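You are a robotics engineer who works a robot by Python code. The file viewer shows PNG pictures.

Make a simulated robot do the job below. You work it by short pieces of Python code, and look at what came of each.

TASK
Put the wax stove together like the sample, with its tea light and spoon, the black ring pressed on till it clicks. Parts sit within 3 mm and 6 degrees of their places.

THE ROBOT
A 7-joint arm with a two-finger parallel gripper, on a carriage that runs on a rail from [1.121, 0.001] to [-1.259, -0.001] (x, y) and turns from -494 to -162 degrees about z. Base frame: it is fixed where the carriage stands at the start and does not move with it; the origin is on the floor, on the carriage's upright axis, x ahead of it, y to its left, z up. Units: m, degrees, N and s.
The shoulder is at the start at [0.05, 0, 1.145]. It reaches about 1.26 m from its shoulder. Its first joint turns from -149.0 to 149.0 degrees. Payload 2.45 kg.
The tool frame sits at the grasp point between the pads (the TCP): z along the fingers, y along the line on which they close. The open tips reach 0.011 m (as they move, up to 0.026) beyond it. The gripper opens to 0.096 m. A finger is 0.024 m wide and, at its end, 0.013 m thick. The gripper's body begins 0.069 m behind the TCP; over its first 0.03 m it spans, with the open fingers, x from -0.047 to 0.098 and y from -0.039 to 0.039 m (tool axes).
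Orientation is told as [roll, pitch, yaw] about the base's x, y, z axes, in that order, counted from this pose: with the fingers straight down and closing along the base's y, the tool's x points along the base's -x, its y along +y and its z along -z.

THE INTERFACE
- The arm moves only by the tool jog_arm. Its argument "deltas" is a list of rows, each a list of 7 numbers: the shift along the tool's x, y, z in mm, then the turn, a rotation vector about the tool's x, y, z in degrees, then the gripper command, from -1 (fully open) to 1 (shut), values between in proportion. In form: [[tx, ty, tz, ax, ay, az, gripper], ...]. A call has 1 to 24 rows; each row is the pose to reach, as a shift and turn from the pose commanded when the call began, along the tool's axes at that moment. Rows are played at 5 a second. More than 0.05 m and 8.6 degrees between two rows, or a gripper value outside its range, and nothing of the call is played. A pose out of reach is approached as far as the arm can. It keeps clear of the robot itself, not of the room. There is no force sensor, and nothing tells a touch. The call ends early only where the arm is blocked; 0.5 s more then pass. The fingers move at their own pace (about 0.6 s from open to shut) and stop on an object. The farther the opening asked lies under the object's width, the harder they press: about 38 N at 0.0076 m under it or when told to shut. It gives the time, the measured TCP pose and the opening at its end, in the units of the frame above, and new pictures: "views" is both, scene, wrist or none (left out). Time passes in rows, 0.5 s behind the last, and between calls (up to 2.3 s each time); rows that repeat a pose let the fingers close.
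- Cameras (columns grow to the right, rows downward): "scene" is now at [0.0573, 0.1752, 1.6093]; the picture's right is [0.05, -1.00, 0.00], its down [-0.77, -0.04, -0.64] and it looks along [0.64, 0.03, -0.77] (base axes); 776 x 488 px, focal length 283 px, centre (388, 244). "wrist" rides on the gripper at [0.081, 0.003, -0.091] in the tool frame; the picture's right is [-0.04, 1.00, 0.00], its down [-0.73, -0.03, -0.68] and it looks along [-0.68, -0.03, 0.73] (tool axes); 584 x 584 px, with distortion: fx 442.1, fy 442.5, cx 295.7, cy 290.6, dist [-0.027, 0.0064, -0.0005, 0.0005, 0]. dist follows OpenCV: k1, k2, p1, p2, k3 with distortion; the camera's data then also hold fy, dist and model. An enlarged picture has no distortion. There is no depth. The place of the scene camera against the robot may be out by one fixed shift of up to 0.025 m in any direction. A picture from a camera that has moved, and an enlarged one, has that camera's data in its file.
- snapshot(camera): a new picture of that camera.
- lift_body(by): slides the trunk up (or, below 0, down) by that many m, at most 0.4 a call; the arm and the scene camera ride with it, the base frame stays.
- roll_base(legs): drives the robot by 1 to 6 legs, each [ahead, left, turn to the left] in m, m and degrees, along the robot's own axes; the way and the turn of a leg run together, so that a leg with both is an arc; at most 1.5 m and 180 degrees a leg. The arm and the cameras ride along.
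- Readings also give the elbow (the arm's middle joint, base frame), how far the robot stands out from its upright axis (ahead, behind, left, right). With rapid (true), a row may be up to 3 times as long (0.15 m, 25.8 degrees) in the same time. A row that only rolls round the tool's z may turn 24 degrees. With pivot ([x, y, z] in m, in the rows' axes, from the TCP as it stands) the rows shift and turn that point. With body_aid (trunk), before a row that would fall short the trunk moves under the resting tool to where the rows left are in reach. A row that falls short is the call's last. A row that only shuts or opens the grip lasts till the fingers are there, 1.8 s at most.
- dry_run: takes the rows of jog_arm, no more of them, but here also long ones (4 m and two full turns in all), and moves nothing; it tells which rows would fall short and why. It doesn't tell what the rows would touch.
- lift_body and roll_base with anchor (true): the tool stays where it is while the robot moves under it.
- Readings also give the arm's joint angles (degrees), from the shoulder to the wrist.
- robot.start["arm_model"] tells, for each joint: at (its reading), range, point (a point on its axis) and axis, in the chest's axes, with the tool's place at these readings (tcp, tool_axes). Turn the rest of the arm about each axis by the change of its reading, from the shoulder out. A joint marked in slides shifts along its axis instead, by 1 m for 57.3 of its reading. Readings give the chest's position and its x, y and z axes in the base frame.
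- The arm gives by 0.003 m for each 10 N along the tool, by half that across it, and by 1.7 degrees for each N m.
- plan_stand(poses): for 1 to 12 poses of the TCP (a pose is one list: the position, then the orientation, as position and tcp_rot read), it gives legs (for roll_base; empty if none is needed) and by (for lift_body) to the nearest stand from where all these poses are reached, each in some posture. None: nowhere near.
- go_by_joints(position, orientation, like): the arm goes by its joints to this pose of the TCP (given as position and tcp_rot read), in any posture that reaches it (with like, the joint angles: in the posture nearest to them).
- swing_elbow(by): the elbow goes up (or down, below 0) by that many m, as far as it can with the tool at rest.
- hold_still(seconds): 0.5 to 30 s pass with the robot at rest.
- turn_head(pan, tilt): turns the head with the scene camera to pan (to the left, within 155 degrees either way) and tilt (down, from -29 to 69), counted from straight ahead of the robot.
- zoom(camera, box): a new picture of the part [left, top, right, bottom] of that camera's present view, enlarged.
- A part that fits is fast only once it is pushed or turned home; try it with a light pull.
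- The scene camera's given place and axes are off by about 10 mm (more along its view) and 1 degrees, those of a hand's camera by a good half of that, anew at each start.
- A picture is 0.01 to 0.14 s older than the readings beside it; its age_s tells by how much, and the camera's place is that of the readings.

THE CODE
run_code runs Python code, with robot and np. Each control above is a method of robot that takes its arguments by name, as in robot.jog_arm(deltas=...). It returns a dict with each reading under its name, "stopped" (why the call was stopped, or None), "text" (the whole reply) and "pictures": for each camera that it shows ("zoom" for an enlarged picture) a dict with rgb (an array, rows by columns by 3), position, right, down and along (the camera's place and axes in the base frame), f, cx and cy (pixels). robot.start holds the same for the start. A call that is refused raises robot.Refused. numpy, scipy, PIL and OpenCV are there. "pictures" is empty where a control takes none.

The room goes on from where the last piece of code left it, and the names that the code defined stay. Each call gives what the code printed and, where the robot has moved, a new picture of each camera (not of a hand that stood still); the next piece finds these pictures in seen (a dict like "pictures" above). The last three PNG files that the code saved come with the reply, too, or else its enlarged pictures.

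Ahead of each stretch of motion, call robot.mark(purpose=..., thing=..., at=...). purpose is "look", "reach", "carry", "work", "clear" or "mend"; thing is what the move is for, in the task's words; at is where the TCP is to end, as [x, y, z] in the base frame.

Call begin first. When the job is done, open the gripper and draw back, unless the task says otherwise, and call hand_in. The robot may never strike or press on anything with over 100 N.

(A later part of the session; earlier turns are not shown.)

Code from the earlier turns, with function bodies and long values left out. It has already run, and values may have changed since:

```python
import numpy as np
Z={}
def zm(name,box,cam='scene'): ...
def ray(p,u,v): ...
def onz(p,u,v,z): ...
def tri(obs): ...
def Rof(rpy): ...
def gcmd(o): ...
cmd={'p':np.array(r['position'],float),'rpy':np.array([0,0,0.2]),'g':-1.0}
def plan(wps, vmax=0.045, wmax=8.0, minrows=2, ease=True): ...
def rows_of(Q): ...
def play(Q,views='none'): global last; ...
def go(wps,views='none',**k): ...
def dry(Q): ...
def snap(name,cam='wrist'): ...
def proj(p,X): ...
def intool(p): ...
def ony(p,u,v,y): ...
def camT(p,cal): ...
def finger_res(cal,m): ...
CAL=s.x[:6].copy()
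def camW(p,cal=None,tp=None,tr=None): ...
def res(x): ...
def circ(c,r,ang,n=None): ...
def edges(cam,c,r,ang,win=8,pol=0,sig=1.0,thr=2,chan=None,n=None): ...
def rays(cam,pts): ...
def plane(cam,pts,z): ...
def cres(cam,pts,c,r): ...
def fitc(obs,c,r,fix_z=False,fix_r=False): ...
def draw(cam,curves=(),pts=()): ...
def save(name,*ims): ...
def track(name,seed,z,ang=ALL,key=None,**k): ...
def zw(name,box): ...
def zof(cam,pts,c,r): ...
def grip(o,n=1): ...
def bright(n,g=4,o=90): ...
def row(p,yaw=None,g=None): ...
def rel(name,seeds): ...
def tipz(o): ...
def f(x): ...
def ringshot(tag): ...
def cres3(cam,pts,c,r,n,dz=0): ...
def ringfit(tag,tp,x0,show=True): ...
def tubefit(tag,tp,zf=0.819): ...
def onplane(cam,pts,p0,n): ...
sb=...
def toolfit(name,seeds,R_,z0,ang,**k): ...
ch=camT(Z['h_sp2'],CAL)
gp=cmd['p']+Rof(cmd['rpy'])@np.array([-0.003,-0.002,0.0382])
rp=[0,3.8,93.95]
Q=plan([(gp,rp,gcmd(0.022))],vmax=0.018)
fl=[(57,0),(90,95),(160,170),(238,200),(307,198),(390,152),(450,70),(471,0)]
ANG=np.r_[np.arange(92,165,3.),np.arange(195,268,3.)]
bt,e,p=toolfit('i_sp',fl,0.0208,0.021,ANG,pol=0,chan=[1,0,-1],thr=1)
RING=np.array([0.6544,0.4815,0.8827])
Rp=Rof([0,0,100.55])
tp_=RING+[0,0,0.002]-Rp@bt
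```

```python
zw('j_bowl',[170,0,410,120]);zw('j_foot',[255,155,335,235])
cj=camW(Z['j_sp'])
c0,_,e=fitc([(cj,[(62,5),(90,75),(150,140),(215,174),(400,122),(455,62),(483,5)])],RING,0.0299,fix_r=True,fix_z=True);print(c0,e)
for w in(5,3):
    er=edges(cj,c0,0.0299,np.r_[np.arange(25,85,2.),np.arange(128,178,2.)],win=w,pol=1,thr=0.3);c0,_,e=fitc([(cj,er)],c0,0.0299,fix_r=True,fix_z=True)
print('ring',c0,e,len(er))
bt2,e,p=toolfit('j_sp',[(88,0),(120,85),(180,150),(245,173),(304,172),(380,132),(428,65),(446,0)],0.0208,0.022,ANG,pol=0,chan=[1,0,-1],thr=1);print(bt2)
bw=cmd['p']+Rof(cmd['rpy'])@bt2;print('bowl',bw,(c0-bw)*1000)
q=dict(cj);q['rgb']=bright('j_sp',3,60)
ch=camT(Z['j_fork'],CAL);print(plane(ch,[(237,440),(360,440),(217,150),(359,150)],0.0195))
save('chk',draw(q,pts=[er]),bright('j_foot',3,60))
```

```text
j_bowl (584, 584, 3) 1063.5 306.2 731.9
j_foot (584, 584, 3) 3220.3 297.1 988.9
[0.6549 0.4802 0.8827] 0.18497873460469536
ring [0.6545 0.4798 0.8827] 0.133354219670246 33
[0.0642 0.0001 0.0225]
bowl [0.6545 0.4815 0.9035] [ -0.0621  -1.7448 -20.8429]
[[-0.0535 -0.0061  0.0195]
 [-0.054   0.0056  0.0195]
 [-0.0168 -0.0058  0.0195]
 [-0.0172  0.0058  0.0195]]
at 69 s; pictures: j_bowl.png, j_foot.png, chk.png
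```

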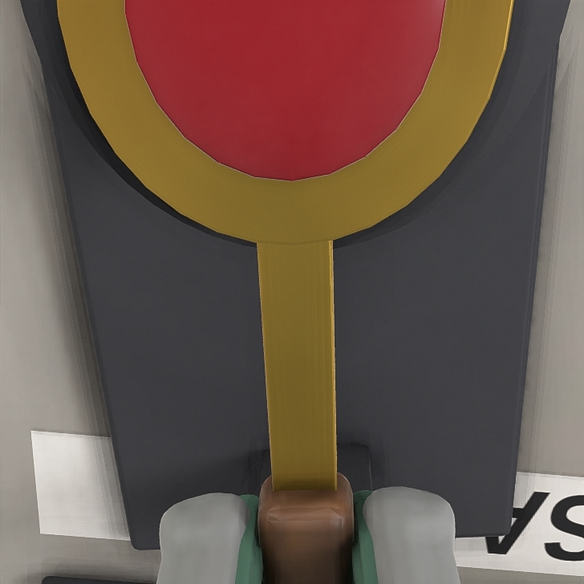

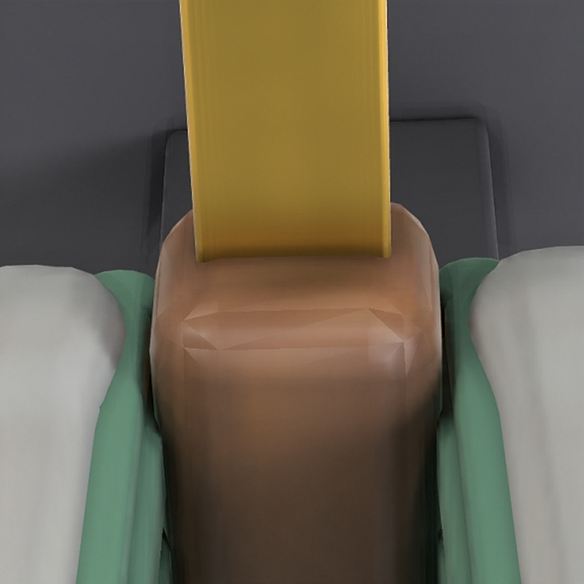

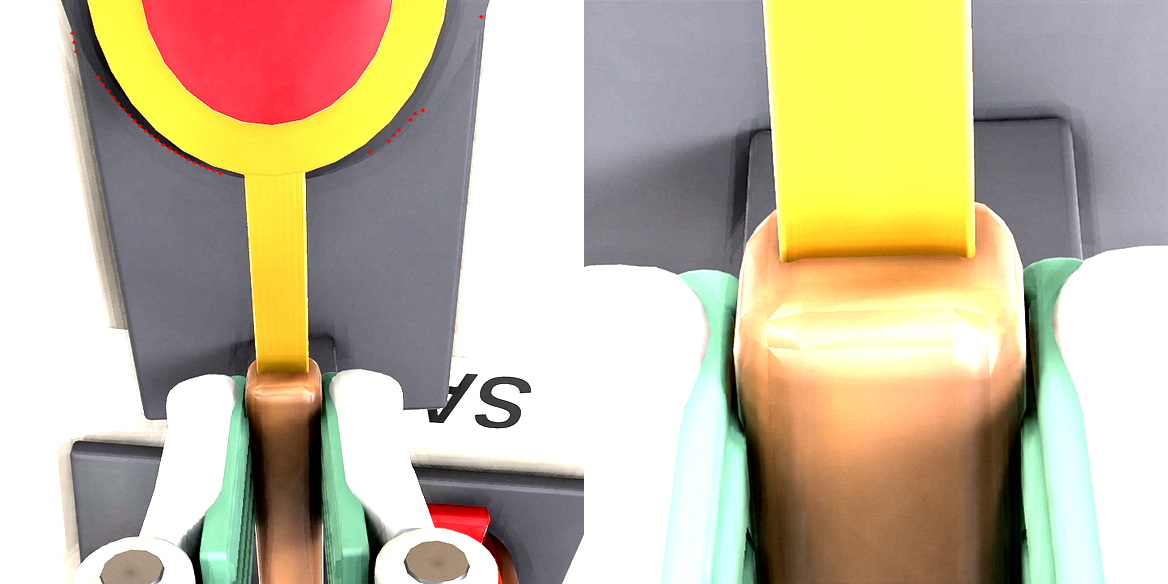

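```python
w=plane(camW(Z['j_foot']),[(166,142),(487,128)],0.8200);wt=(w-cmd['p'])@Rof(cmd['rpy']);print(wt,wt.mean(0),np.linalg.norm(w[0]-w[1]))
zw('j_l',[175,0,295,120]);zw('j_r',[290,0,410,120])
save('chk',bright('j_l',5,150),bright('j_r',5,150))
```

```text
[[-0.0253 -0.0103  0.106 ]
 [-0.0252  0.0115  0.106 ]] [-0.0253  0.0006  0.106 ] 0.021866135722762643
j_l (584, 584, 3) 2105.2 584.7 1398.4
j_r (584, 584, 3) 2108.1 30.6 1399.5
at 69 s; pictures: j_l.png, j_r.png, chk.png
```

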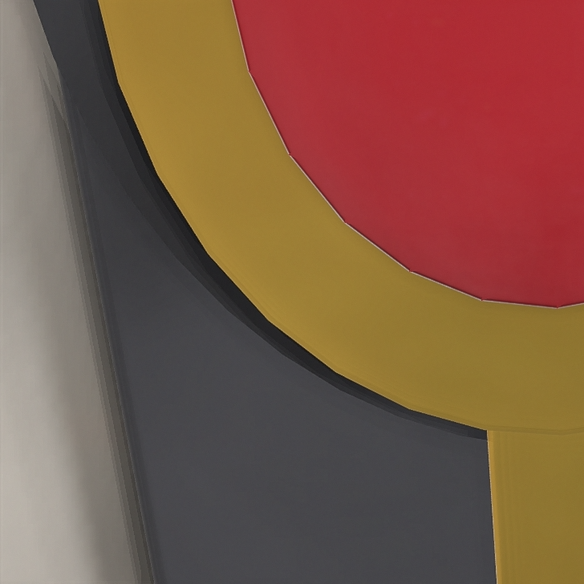

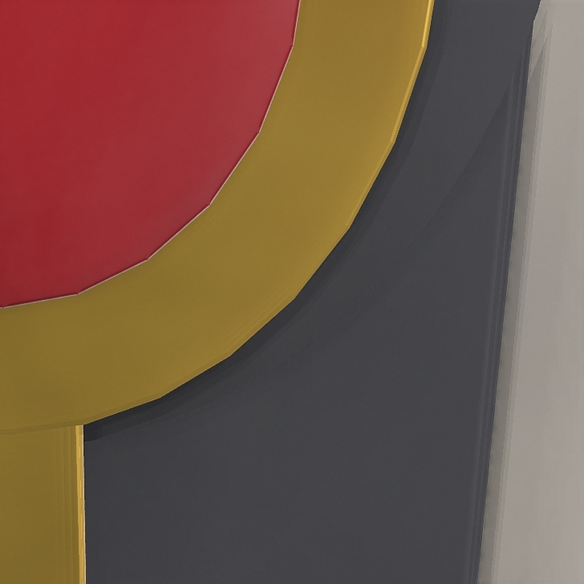

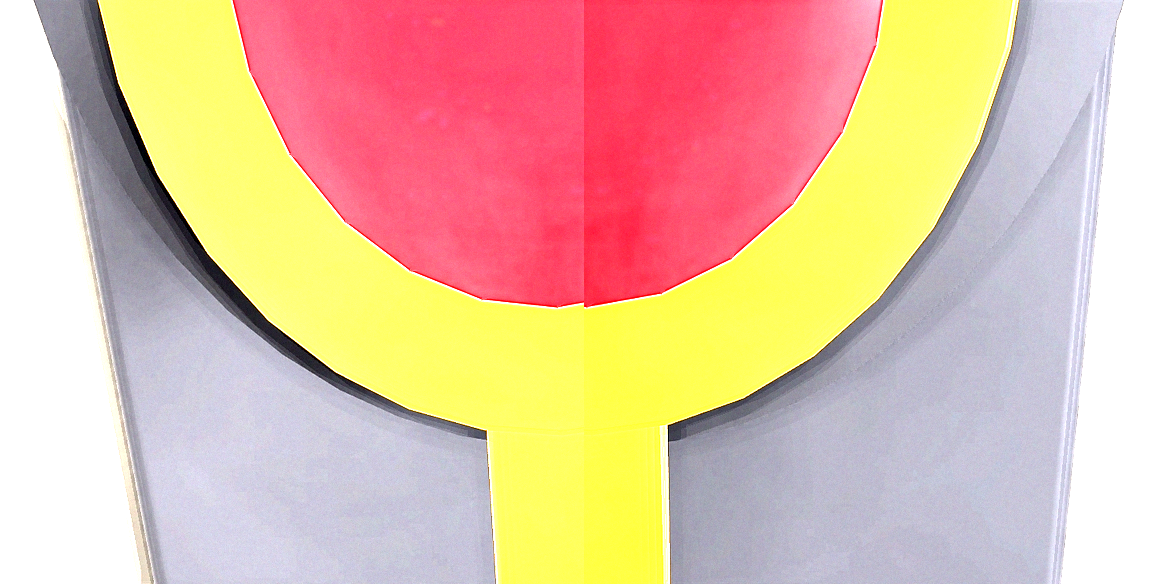

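```python
L_=[(35,2),(58,66),(95,145),(160,243),(230,312),(300,363),(390,411),(485,440)]
R__=[(540,2),(520,55),(480,135),(420,235),(350,308),(290,358),(180,415),(88,441)]
ob=[(camW(Z['j_l']),L_),(camW(Z['j_r']),R__)]
print(fitc(ob,RING,0.0299,fix_r=True),fitc(ob,RING,0.0299,fix_r=True,fix_z=True))
c0=fitc(ob,RING,0.0299,fix_r=True,fix_z=True)[0];print('ring in tool',(c0-cmd['p'])@Rof(cmd['rpy']),'bowl',bt2)
```

```text
(array([0.6539, 0.4803, 0.8822]), 0.0299, np.float64(0.049756236377720975)) (array([0.6539, 0.4801, 0.8827]), 0.0299, np.float64(0.07739598872004948))
ring in tool [0.0655 0.0009 0.0433] bowl [0.0642 0.0001 0.0225]
at 69 s; pictures: none, as the robot has not moved
```

```python
t0=cmd['p']+Rof(cmd['rpy'])@np.array([0.0011,0.0007,0]);print(t0)
robot.mark(purpose='carry',thing='spoon',at=[t0[0],t0[1],0.9065])
r=play([row([t0[0],t0[1],z_]) for z_ in(0.9235,0.919,0.914,0.910,0.9077,0.9066)])
zw('k_sp',[150,0,450,300]);zw('k_fork',[240,240,360,380]);zw('k_l',[160,0,300,140]);zw('k_r',[285,0,425,140])
zm('k_scene',[215,325,265,370])
save('chk',Z['k_sp']['rgb'],Z['k_fork']['rgb']);save('chk2',bright('k_l',4,110),bright('k_r',4,110))
```

```text
[0.6424 0.5435 0.926 ]
n 6 cmd [0.6424 0.5435 0.9066] [  0.     0.   100.55] | got [0.6422, 0.5438, 0.9081] [-0.1, 0.2, 100.4] open 0.0119 stopped None J [-65.6, 88.0, 3.2, 4.6, -0.1, -88.2, -34.7] chest [0.3479, -0.0001, 1.1452]
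k_sp (584, 584, 3) 849.8 283.9 565.4
k_fork (584, 584, 3) 1843.8 274.1 210.8
k_l (584, 584, 3) 1804.9 563.9 1199.7
k_r (584, 584, 3) 1808.2 46.9 1200.7
k_scene (488, 776, 3) 3070.2 1993.0 -878.4
at 70 s; pictures: scene, wrist, k_scene.png, chk.png, chk2.png
```

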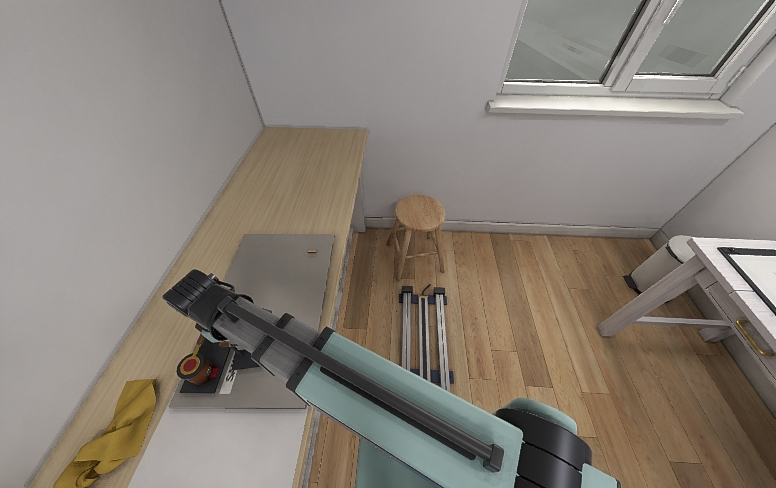

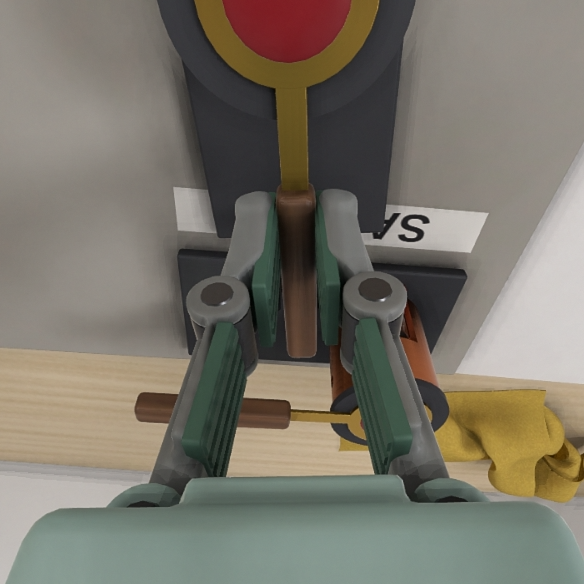

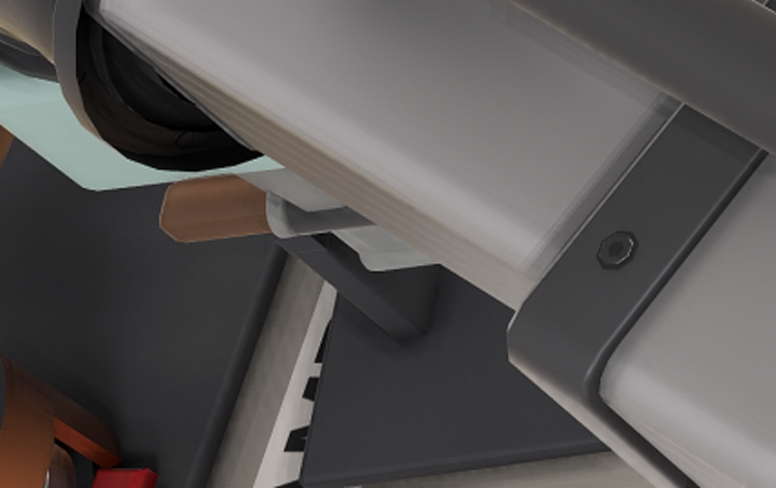

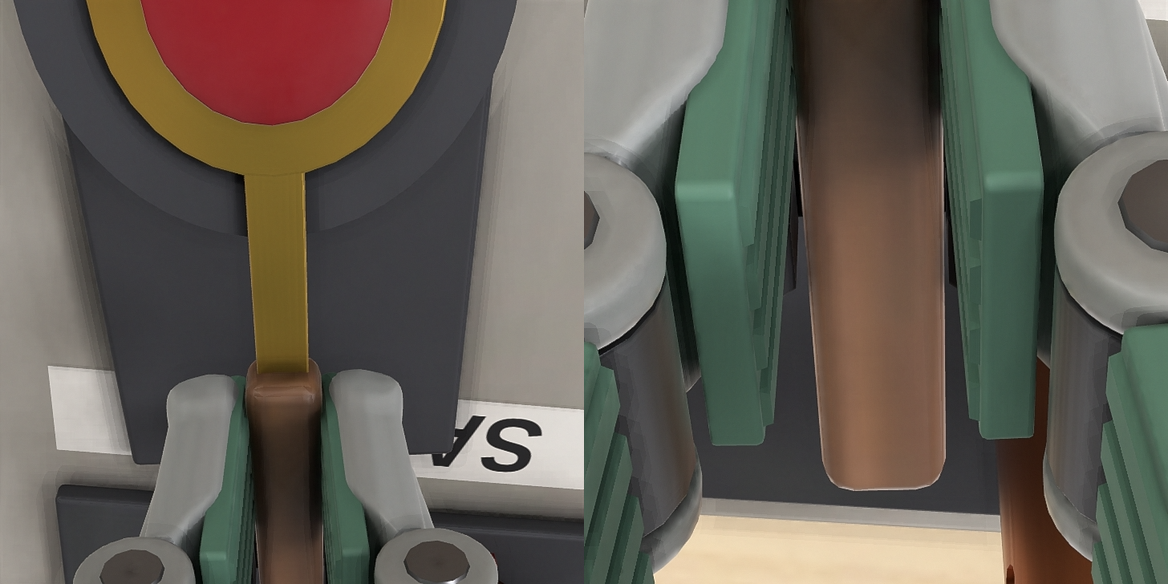

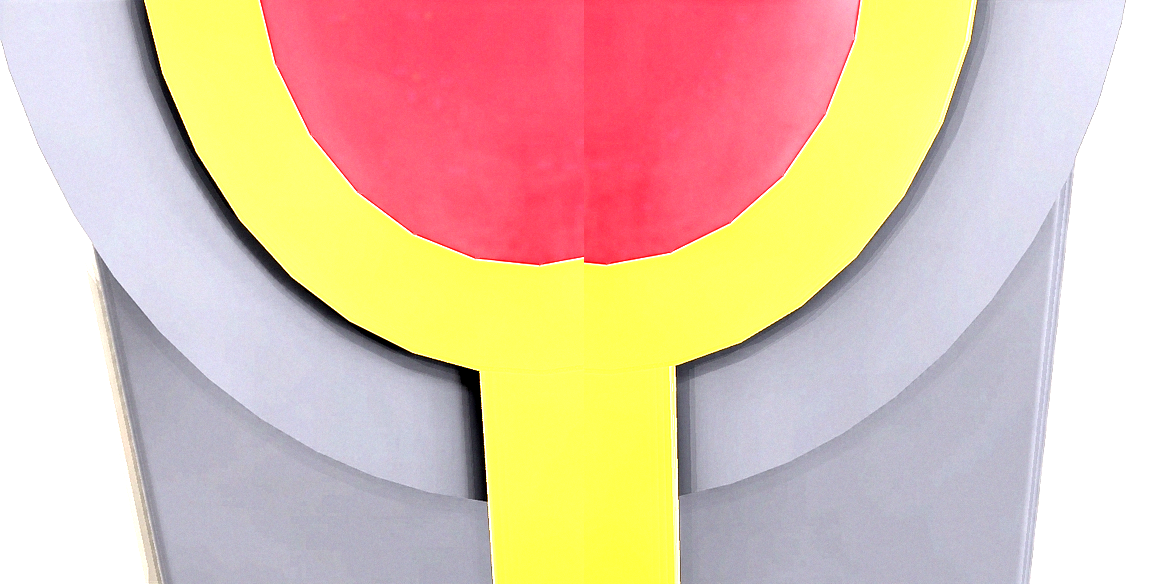

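```python
ob=[(camT(Z['k_l'],CAL),[(2,42),(45,168),(97,250),(190,363),(300,440),(400,483),(485,501)]),(camT(Z['k_r'],CAL),[(541,3),(520,85),(490,162),(420,280),(320,387),(210,460),(97,497)])]
print('ring',fitc(ob,[0.064,0,0.025],0.0299,fix_r=True))
print('bowl',toolfit('k_sp',[(88,0),(120,85),(180,150),(245,173),(304,172),(380,132),(428,65),(446,0)],0.0208,0.022,ANG,pol=0,chan=[1,0,-1],thr=1)[0])
```

```text
ring (array([ 0.0638, -0.0002,  0.0258]), 0.0299, np.float64(0.0725134194985988))
bowl [0.0643 0.     0.0222]
at 70 s; pictures: none, as the robot has not moved
```

```python
robot.mark(purpose='clear',thing='spoon',at=[0.76,0.38,1.0])
p0=cmd['p'].copy();p0[2]=0.9072
r=play([row(p0,g=gcmd(0.030))])
r=go([([p0[0],p0[1],0.935],100.55,gcmd(0.036)),([0.665,0.51,0.98],105,gcmd(0.07)),([0.76,0.38,1.0],122,-1.0)],vmax=0.04)
snap('end')
zw('z_all',[150,130,450,430])
zm('z_scene',[165,305,305,400])
```

```text
n 1 cmd [0.6424 0.5435 0.9072] [  0.     0.   100.55] | got [0.6428, 0.5431, 0.9085] [-0.1, 0.3, 100.4] open 0.0298 stopped None J [-65.6, 87.9, 3.2, 4.6, -0.2, -88.2, -34.7] chest [0.348, 0.0, 1.1451]
n 9 cmd [0.76 0.38 1.  ] [  0.   0. 122.] | got [0.7599, 0.3799, 0.9989] [0.2, -0.2, 122.0] open 0.0949 stopped None J [-46.0, 97.8, 1.3, 2.7, 0.2, -97.9, -75.9] chest [0.348, 0.0, 1.1451]
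z_all (584, 584, 3) 855.5 283.6 312.4
z_scene (488, 776, 3) 1454.3 1173.9 -313.3
at 73 s; pictures: scene, wrist, z_all.png, z_scene.png
```

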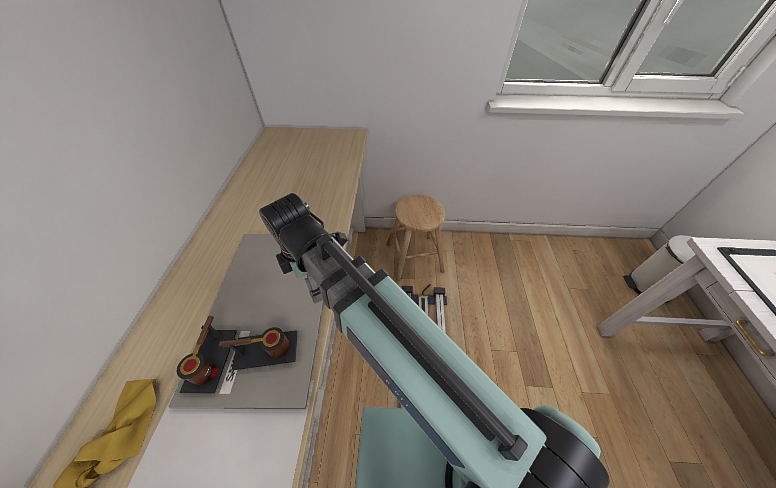

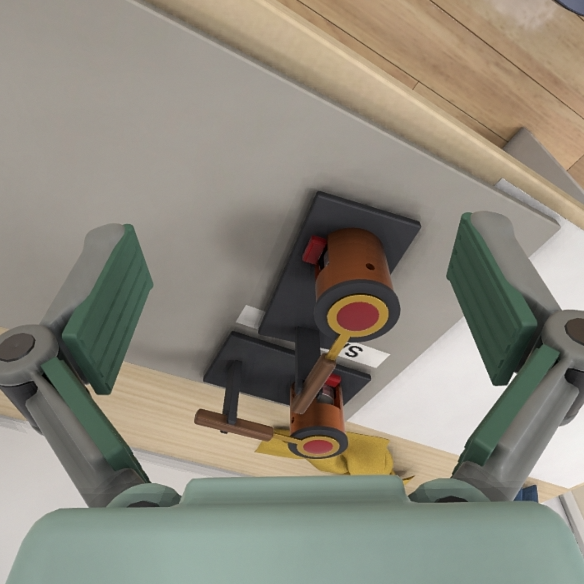

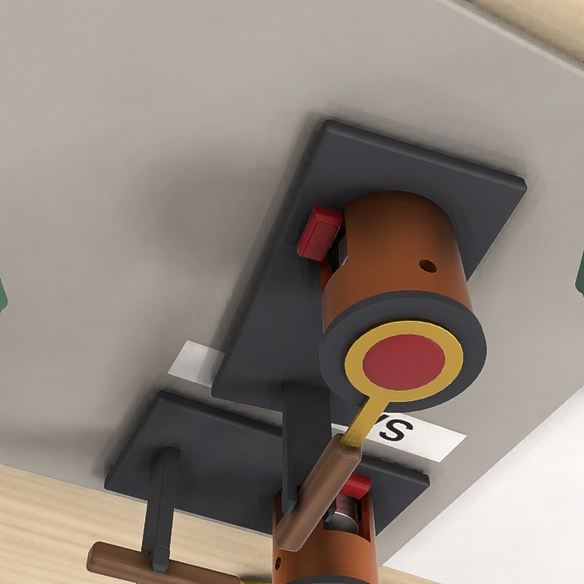

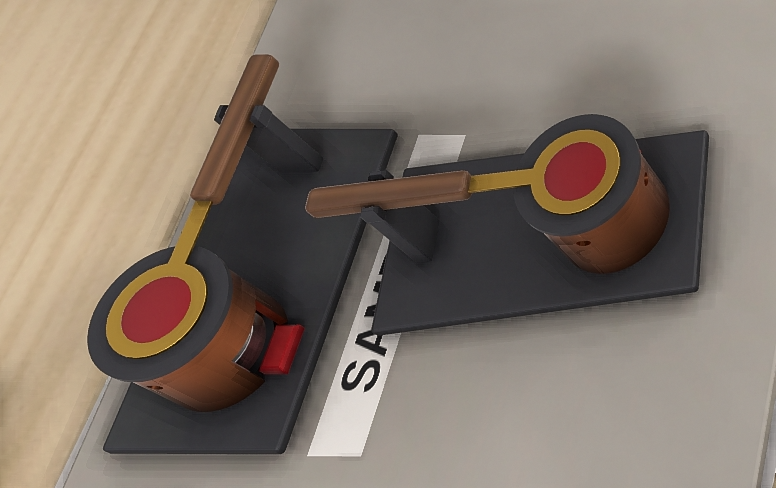

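```python
zw('z_top',[300,262,412,374]);zw('z_fork',[275,340,365,430]);zw('z_foot',[295,215,405,325]);zw('z_samp',[275,385,365,475])
zm('z_s1',[255,322,295,362]);zm('z_s2',[215,330,255,355])
c1=camW(Z['z_top'])
def cfit(cam,c0,R_,ang,**k):
    for w in(14,6,3):
        p=edges(cam,c0,R_,ang,win=w,**k);c0,_,e=fitc([(cam,p)],c0,R_,fix_r=True,fix_z=True)
    return c0,e,p
s_=camW(Z['z_all'])
fl0=fitc([(s_,[(345,366),(404,320),(463,356),(404,402)])],[0.654,0.481,0.8853],0.0208,fix_r=True,fix_z=True)[0]
fl_,e,p1=cfit(c1,fl0,0.0208,np.r_[np.arange(120,440,4.)],pol=-1,chan=[1,0,-1],thr=1);print('flange',fl_,e)
rg,e,p2=cfit(c1,np.array([*fl_[:2],0.8827]),0.0299,np.r_[np.arange(150,215,3.),np.arange(35,85,3.)],pol=1,thr=0.5);print('ring',rg,e,(fl_-rg)*1000)
ft,e,p3=cfit(camW(Z['z_foot']),np.array([*rg[:2],0.8195]),0.02786,np.arange(240,375,3.),pol=-1,chan=[1,0,-1],thr=0.5);print('tube foot',ft,e)
print('foot z if centred under ring',zof(camW(Z['z_foot']),p3,[rg[0],rg[1],0.825],0.02786))
save('chk',draw(c1,pts=[p1,p2]),Z['z_fork']['rgb'],Z['z_samp']['rgb'])
save('chk2',Z['z_s1']['rgb'],Z['z_s2']['rgb']);save('chk3',draw(camW(Z['z_foot']),pts=[p3]))
```

```text
z_top (584, 584, 3) 2297.9 -22.2 148.9
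z_fork (584, 584, 3) 2856.9 134.7 -319.4
z_foot (584, 584, 3) 2343.2 3.4 401.2
z_samp (584, 584, 3) 2843.8 134.9 -607.8
z_s1 (488, 776, 3) 3453.9 1766.6 -951.6
z_s2 (488, 776, 3) 4529.7 2836.0 -1332.0
flange [0.6553 0.4786 0.8853] 0.04252228903079899
ring [0.6554 0.4791 0.8827] 0.003391287594051162 [-0.077  -0.4915  2.6   ]
tube foot [0.6554 0.4788 0.8195] 0.008087292979413671
foot z if centred under ring 0.8190466376394628
at 73 s; pictures: chk.png, chk2.png, chk3.png
```

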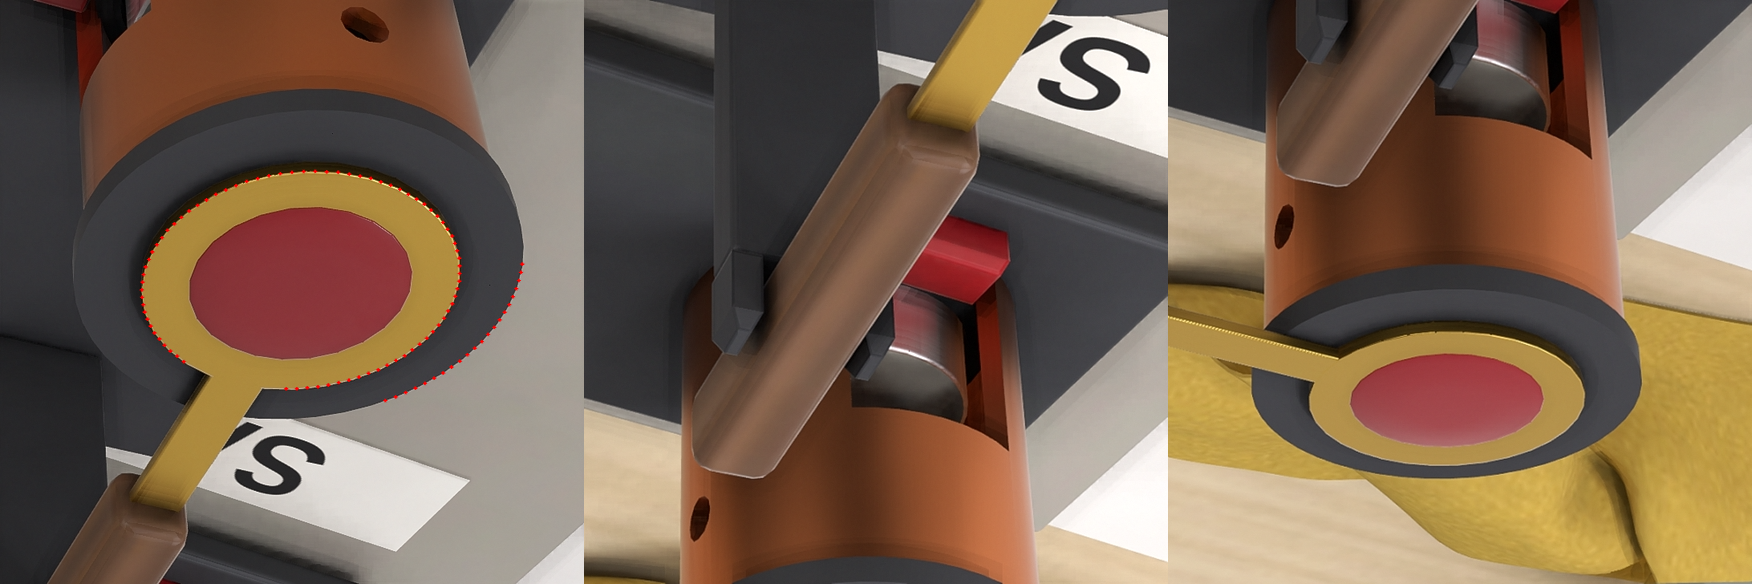

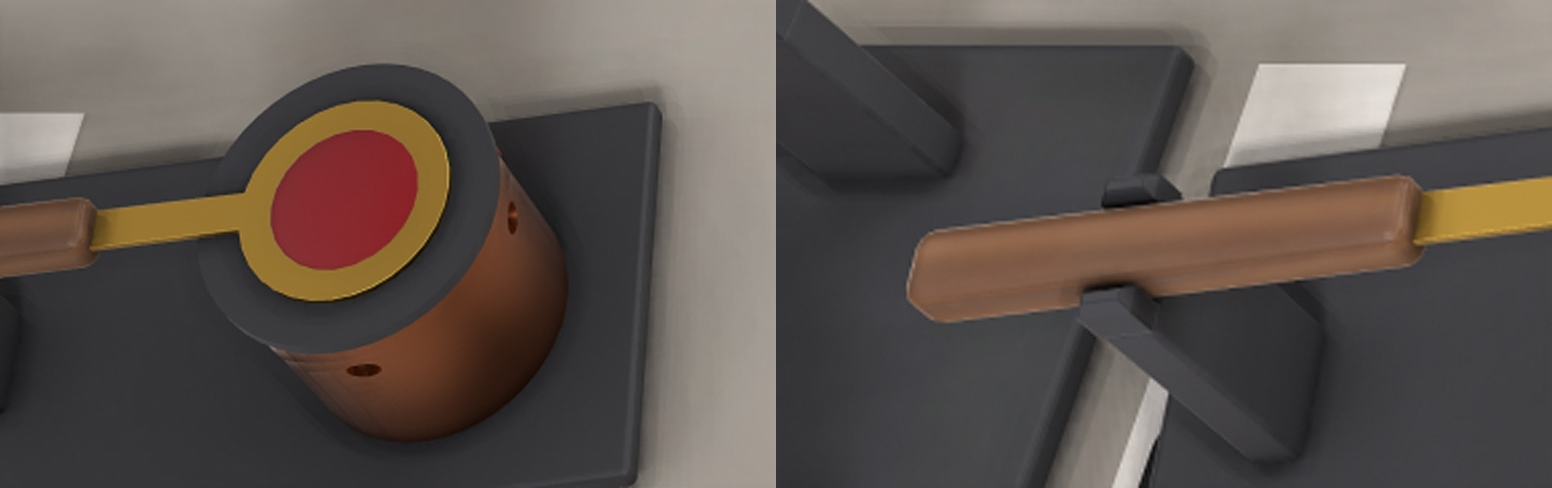

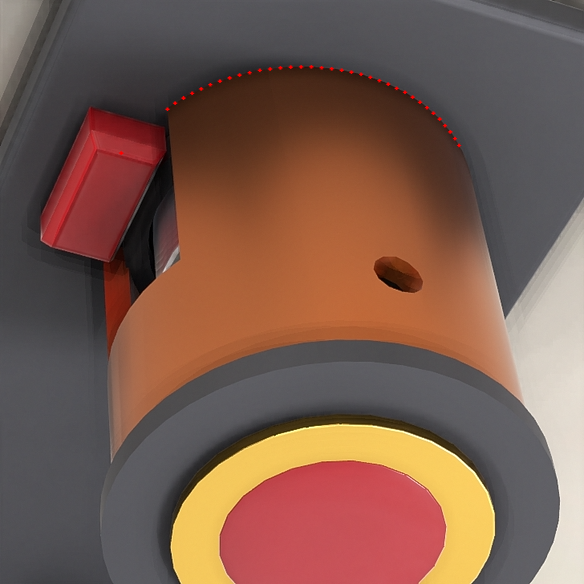

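Request:
hand_in()

```text
Handed in.
```

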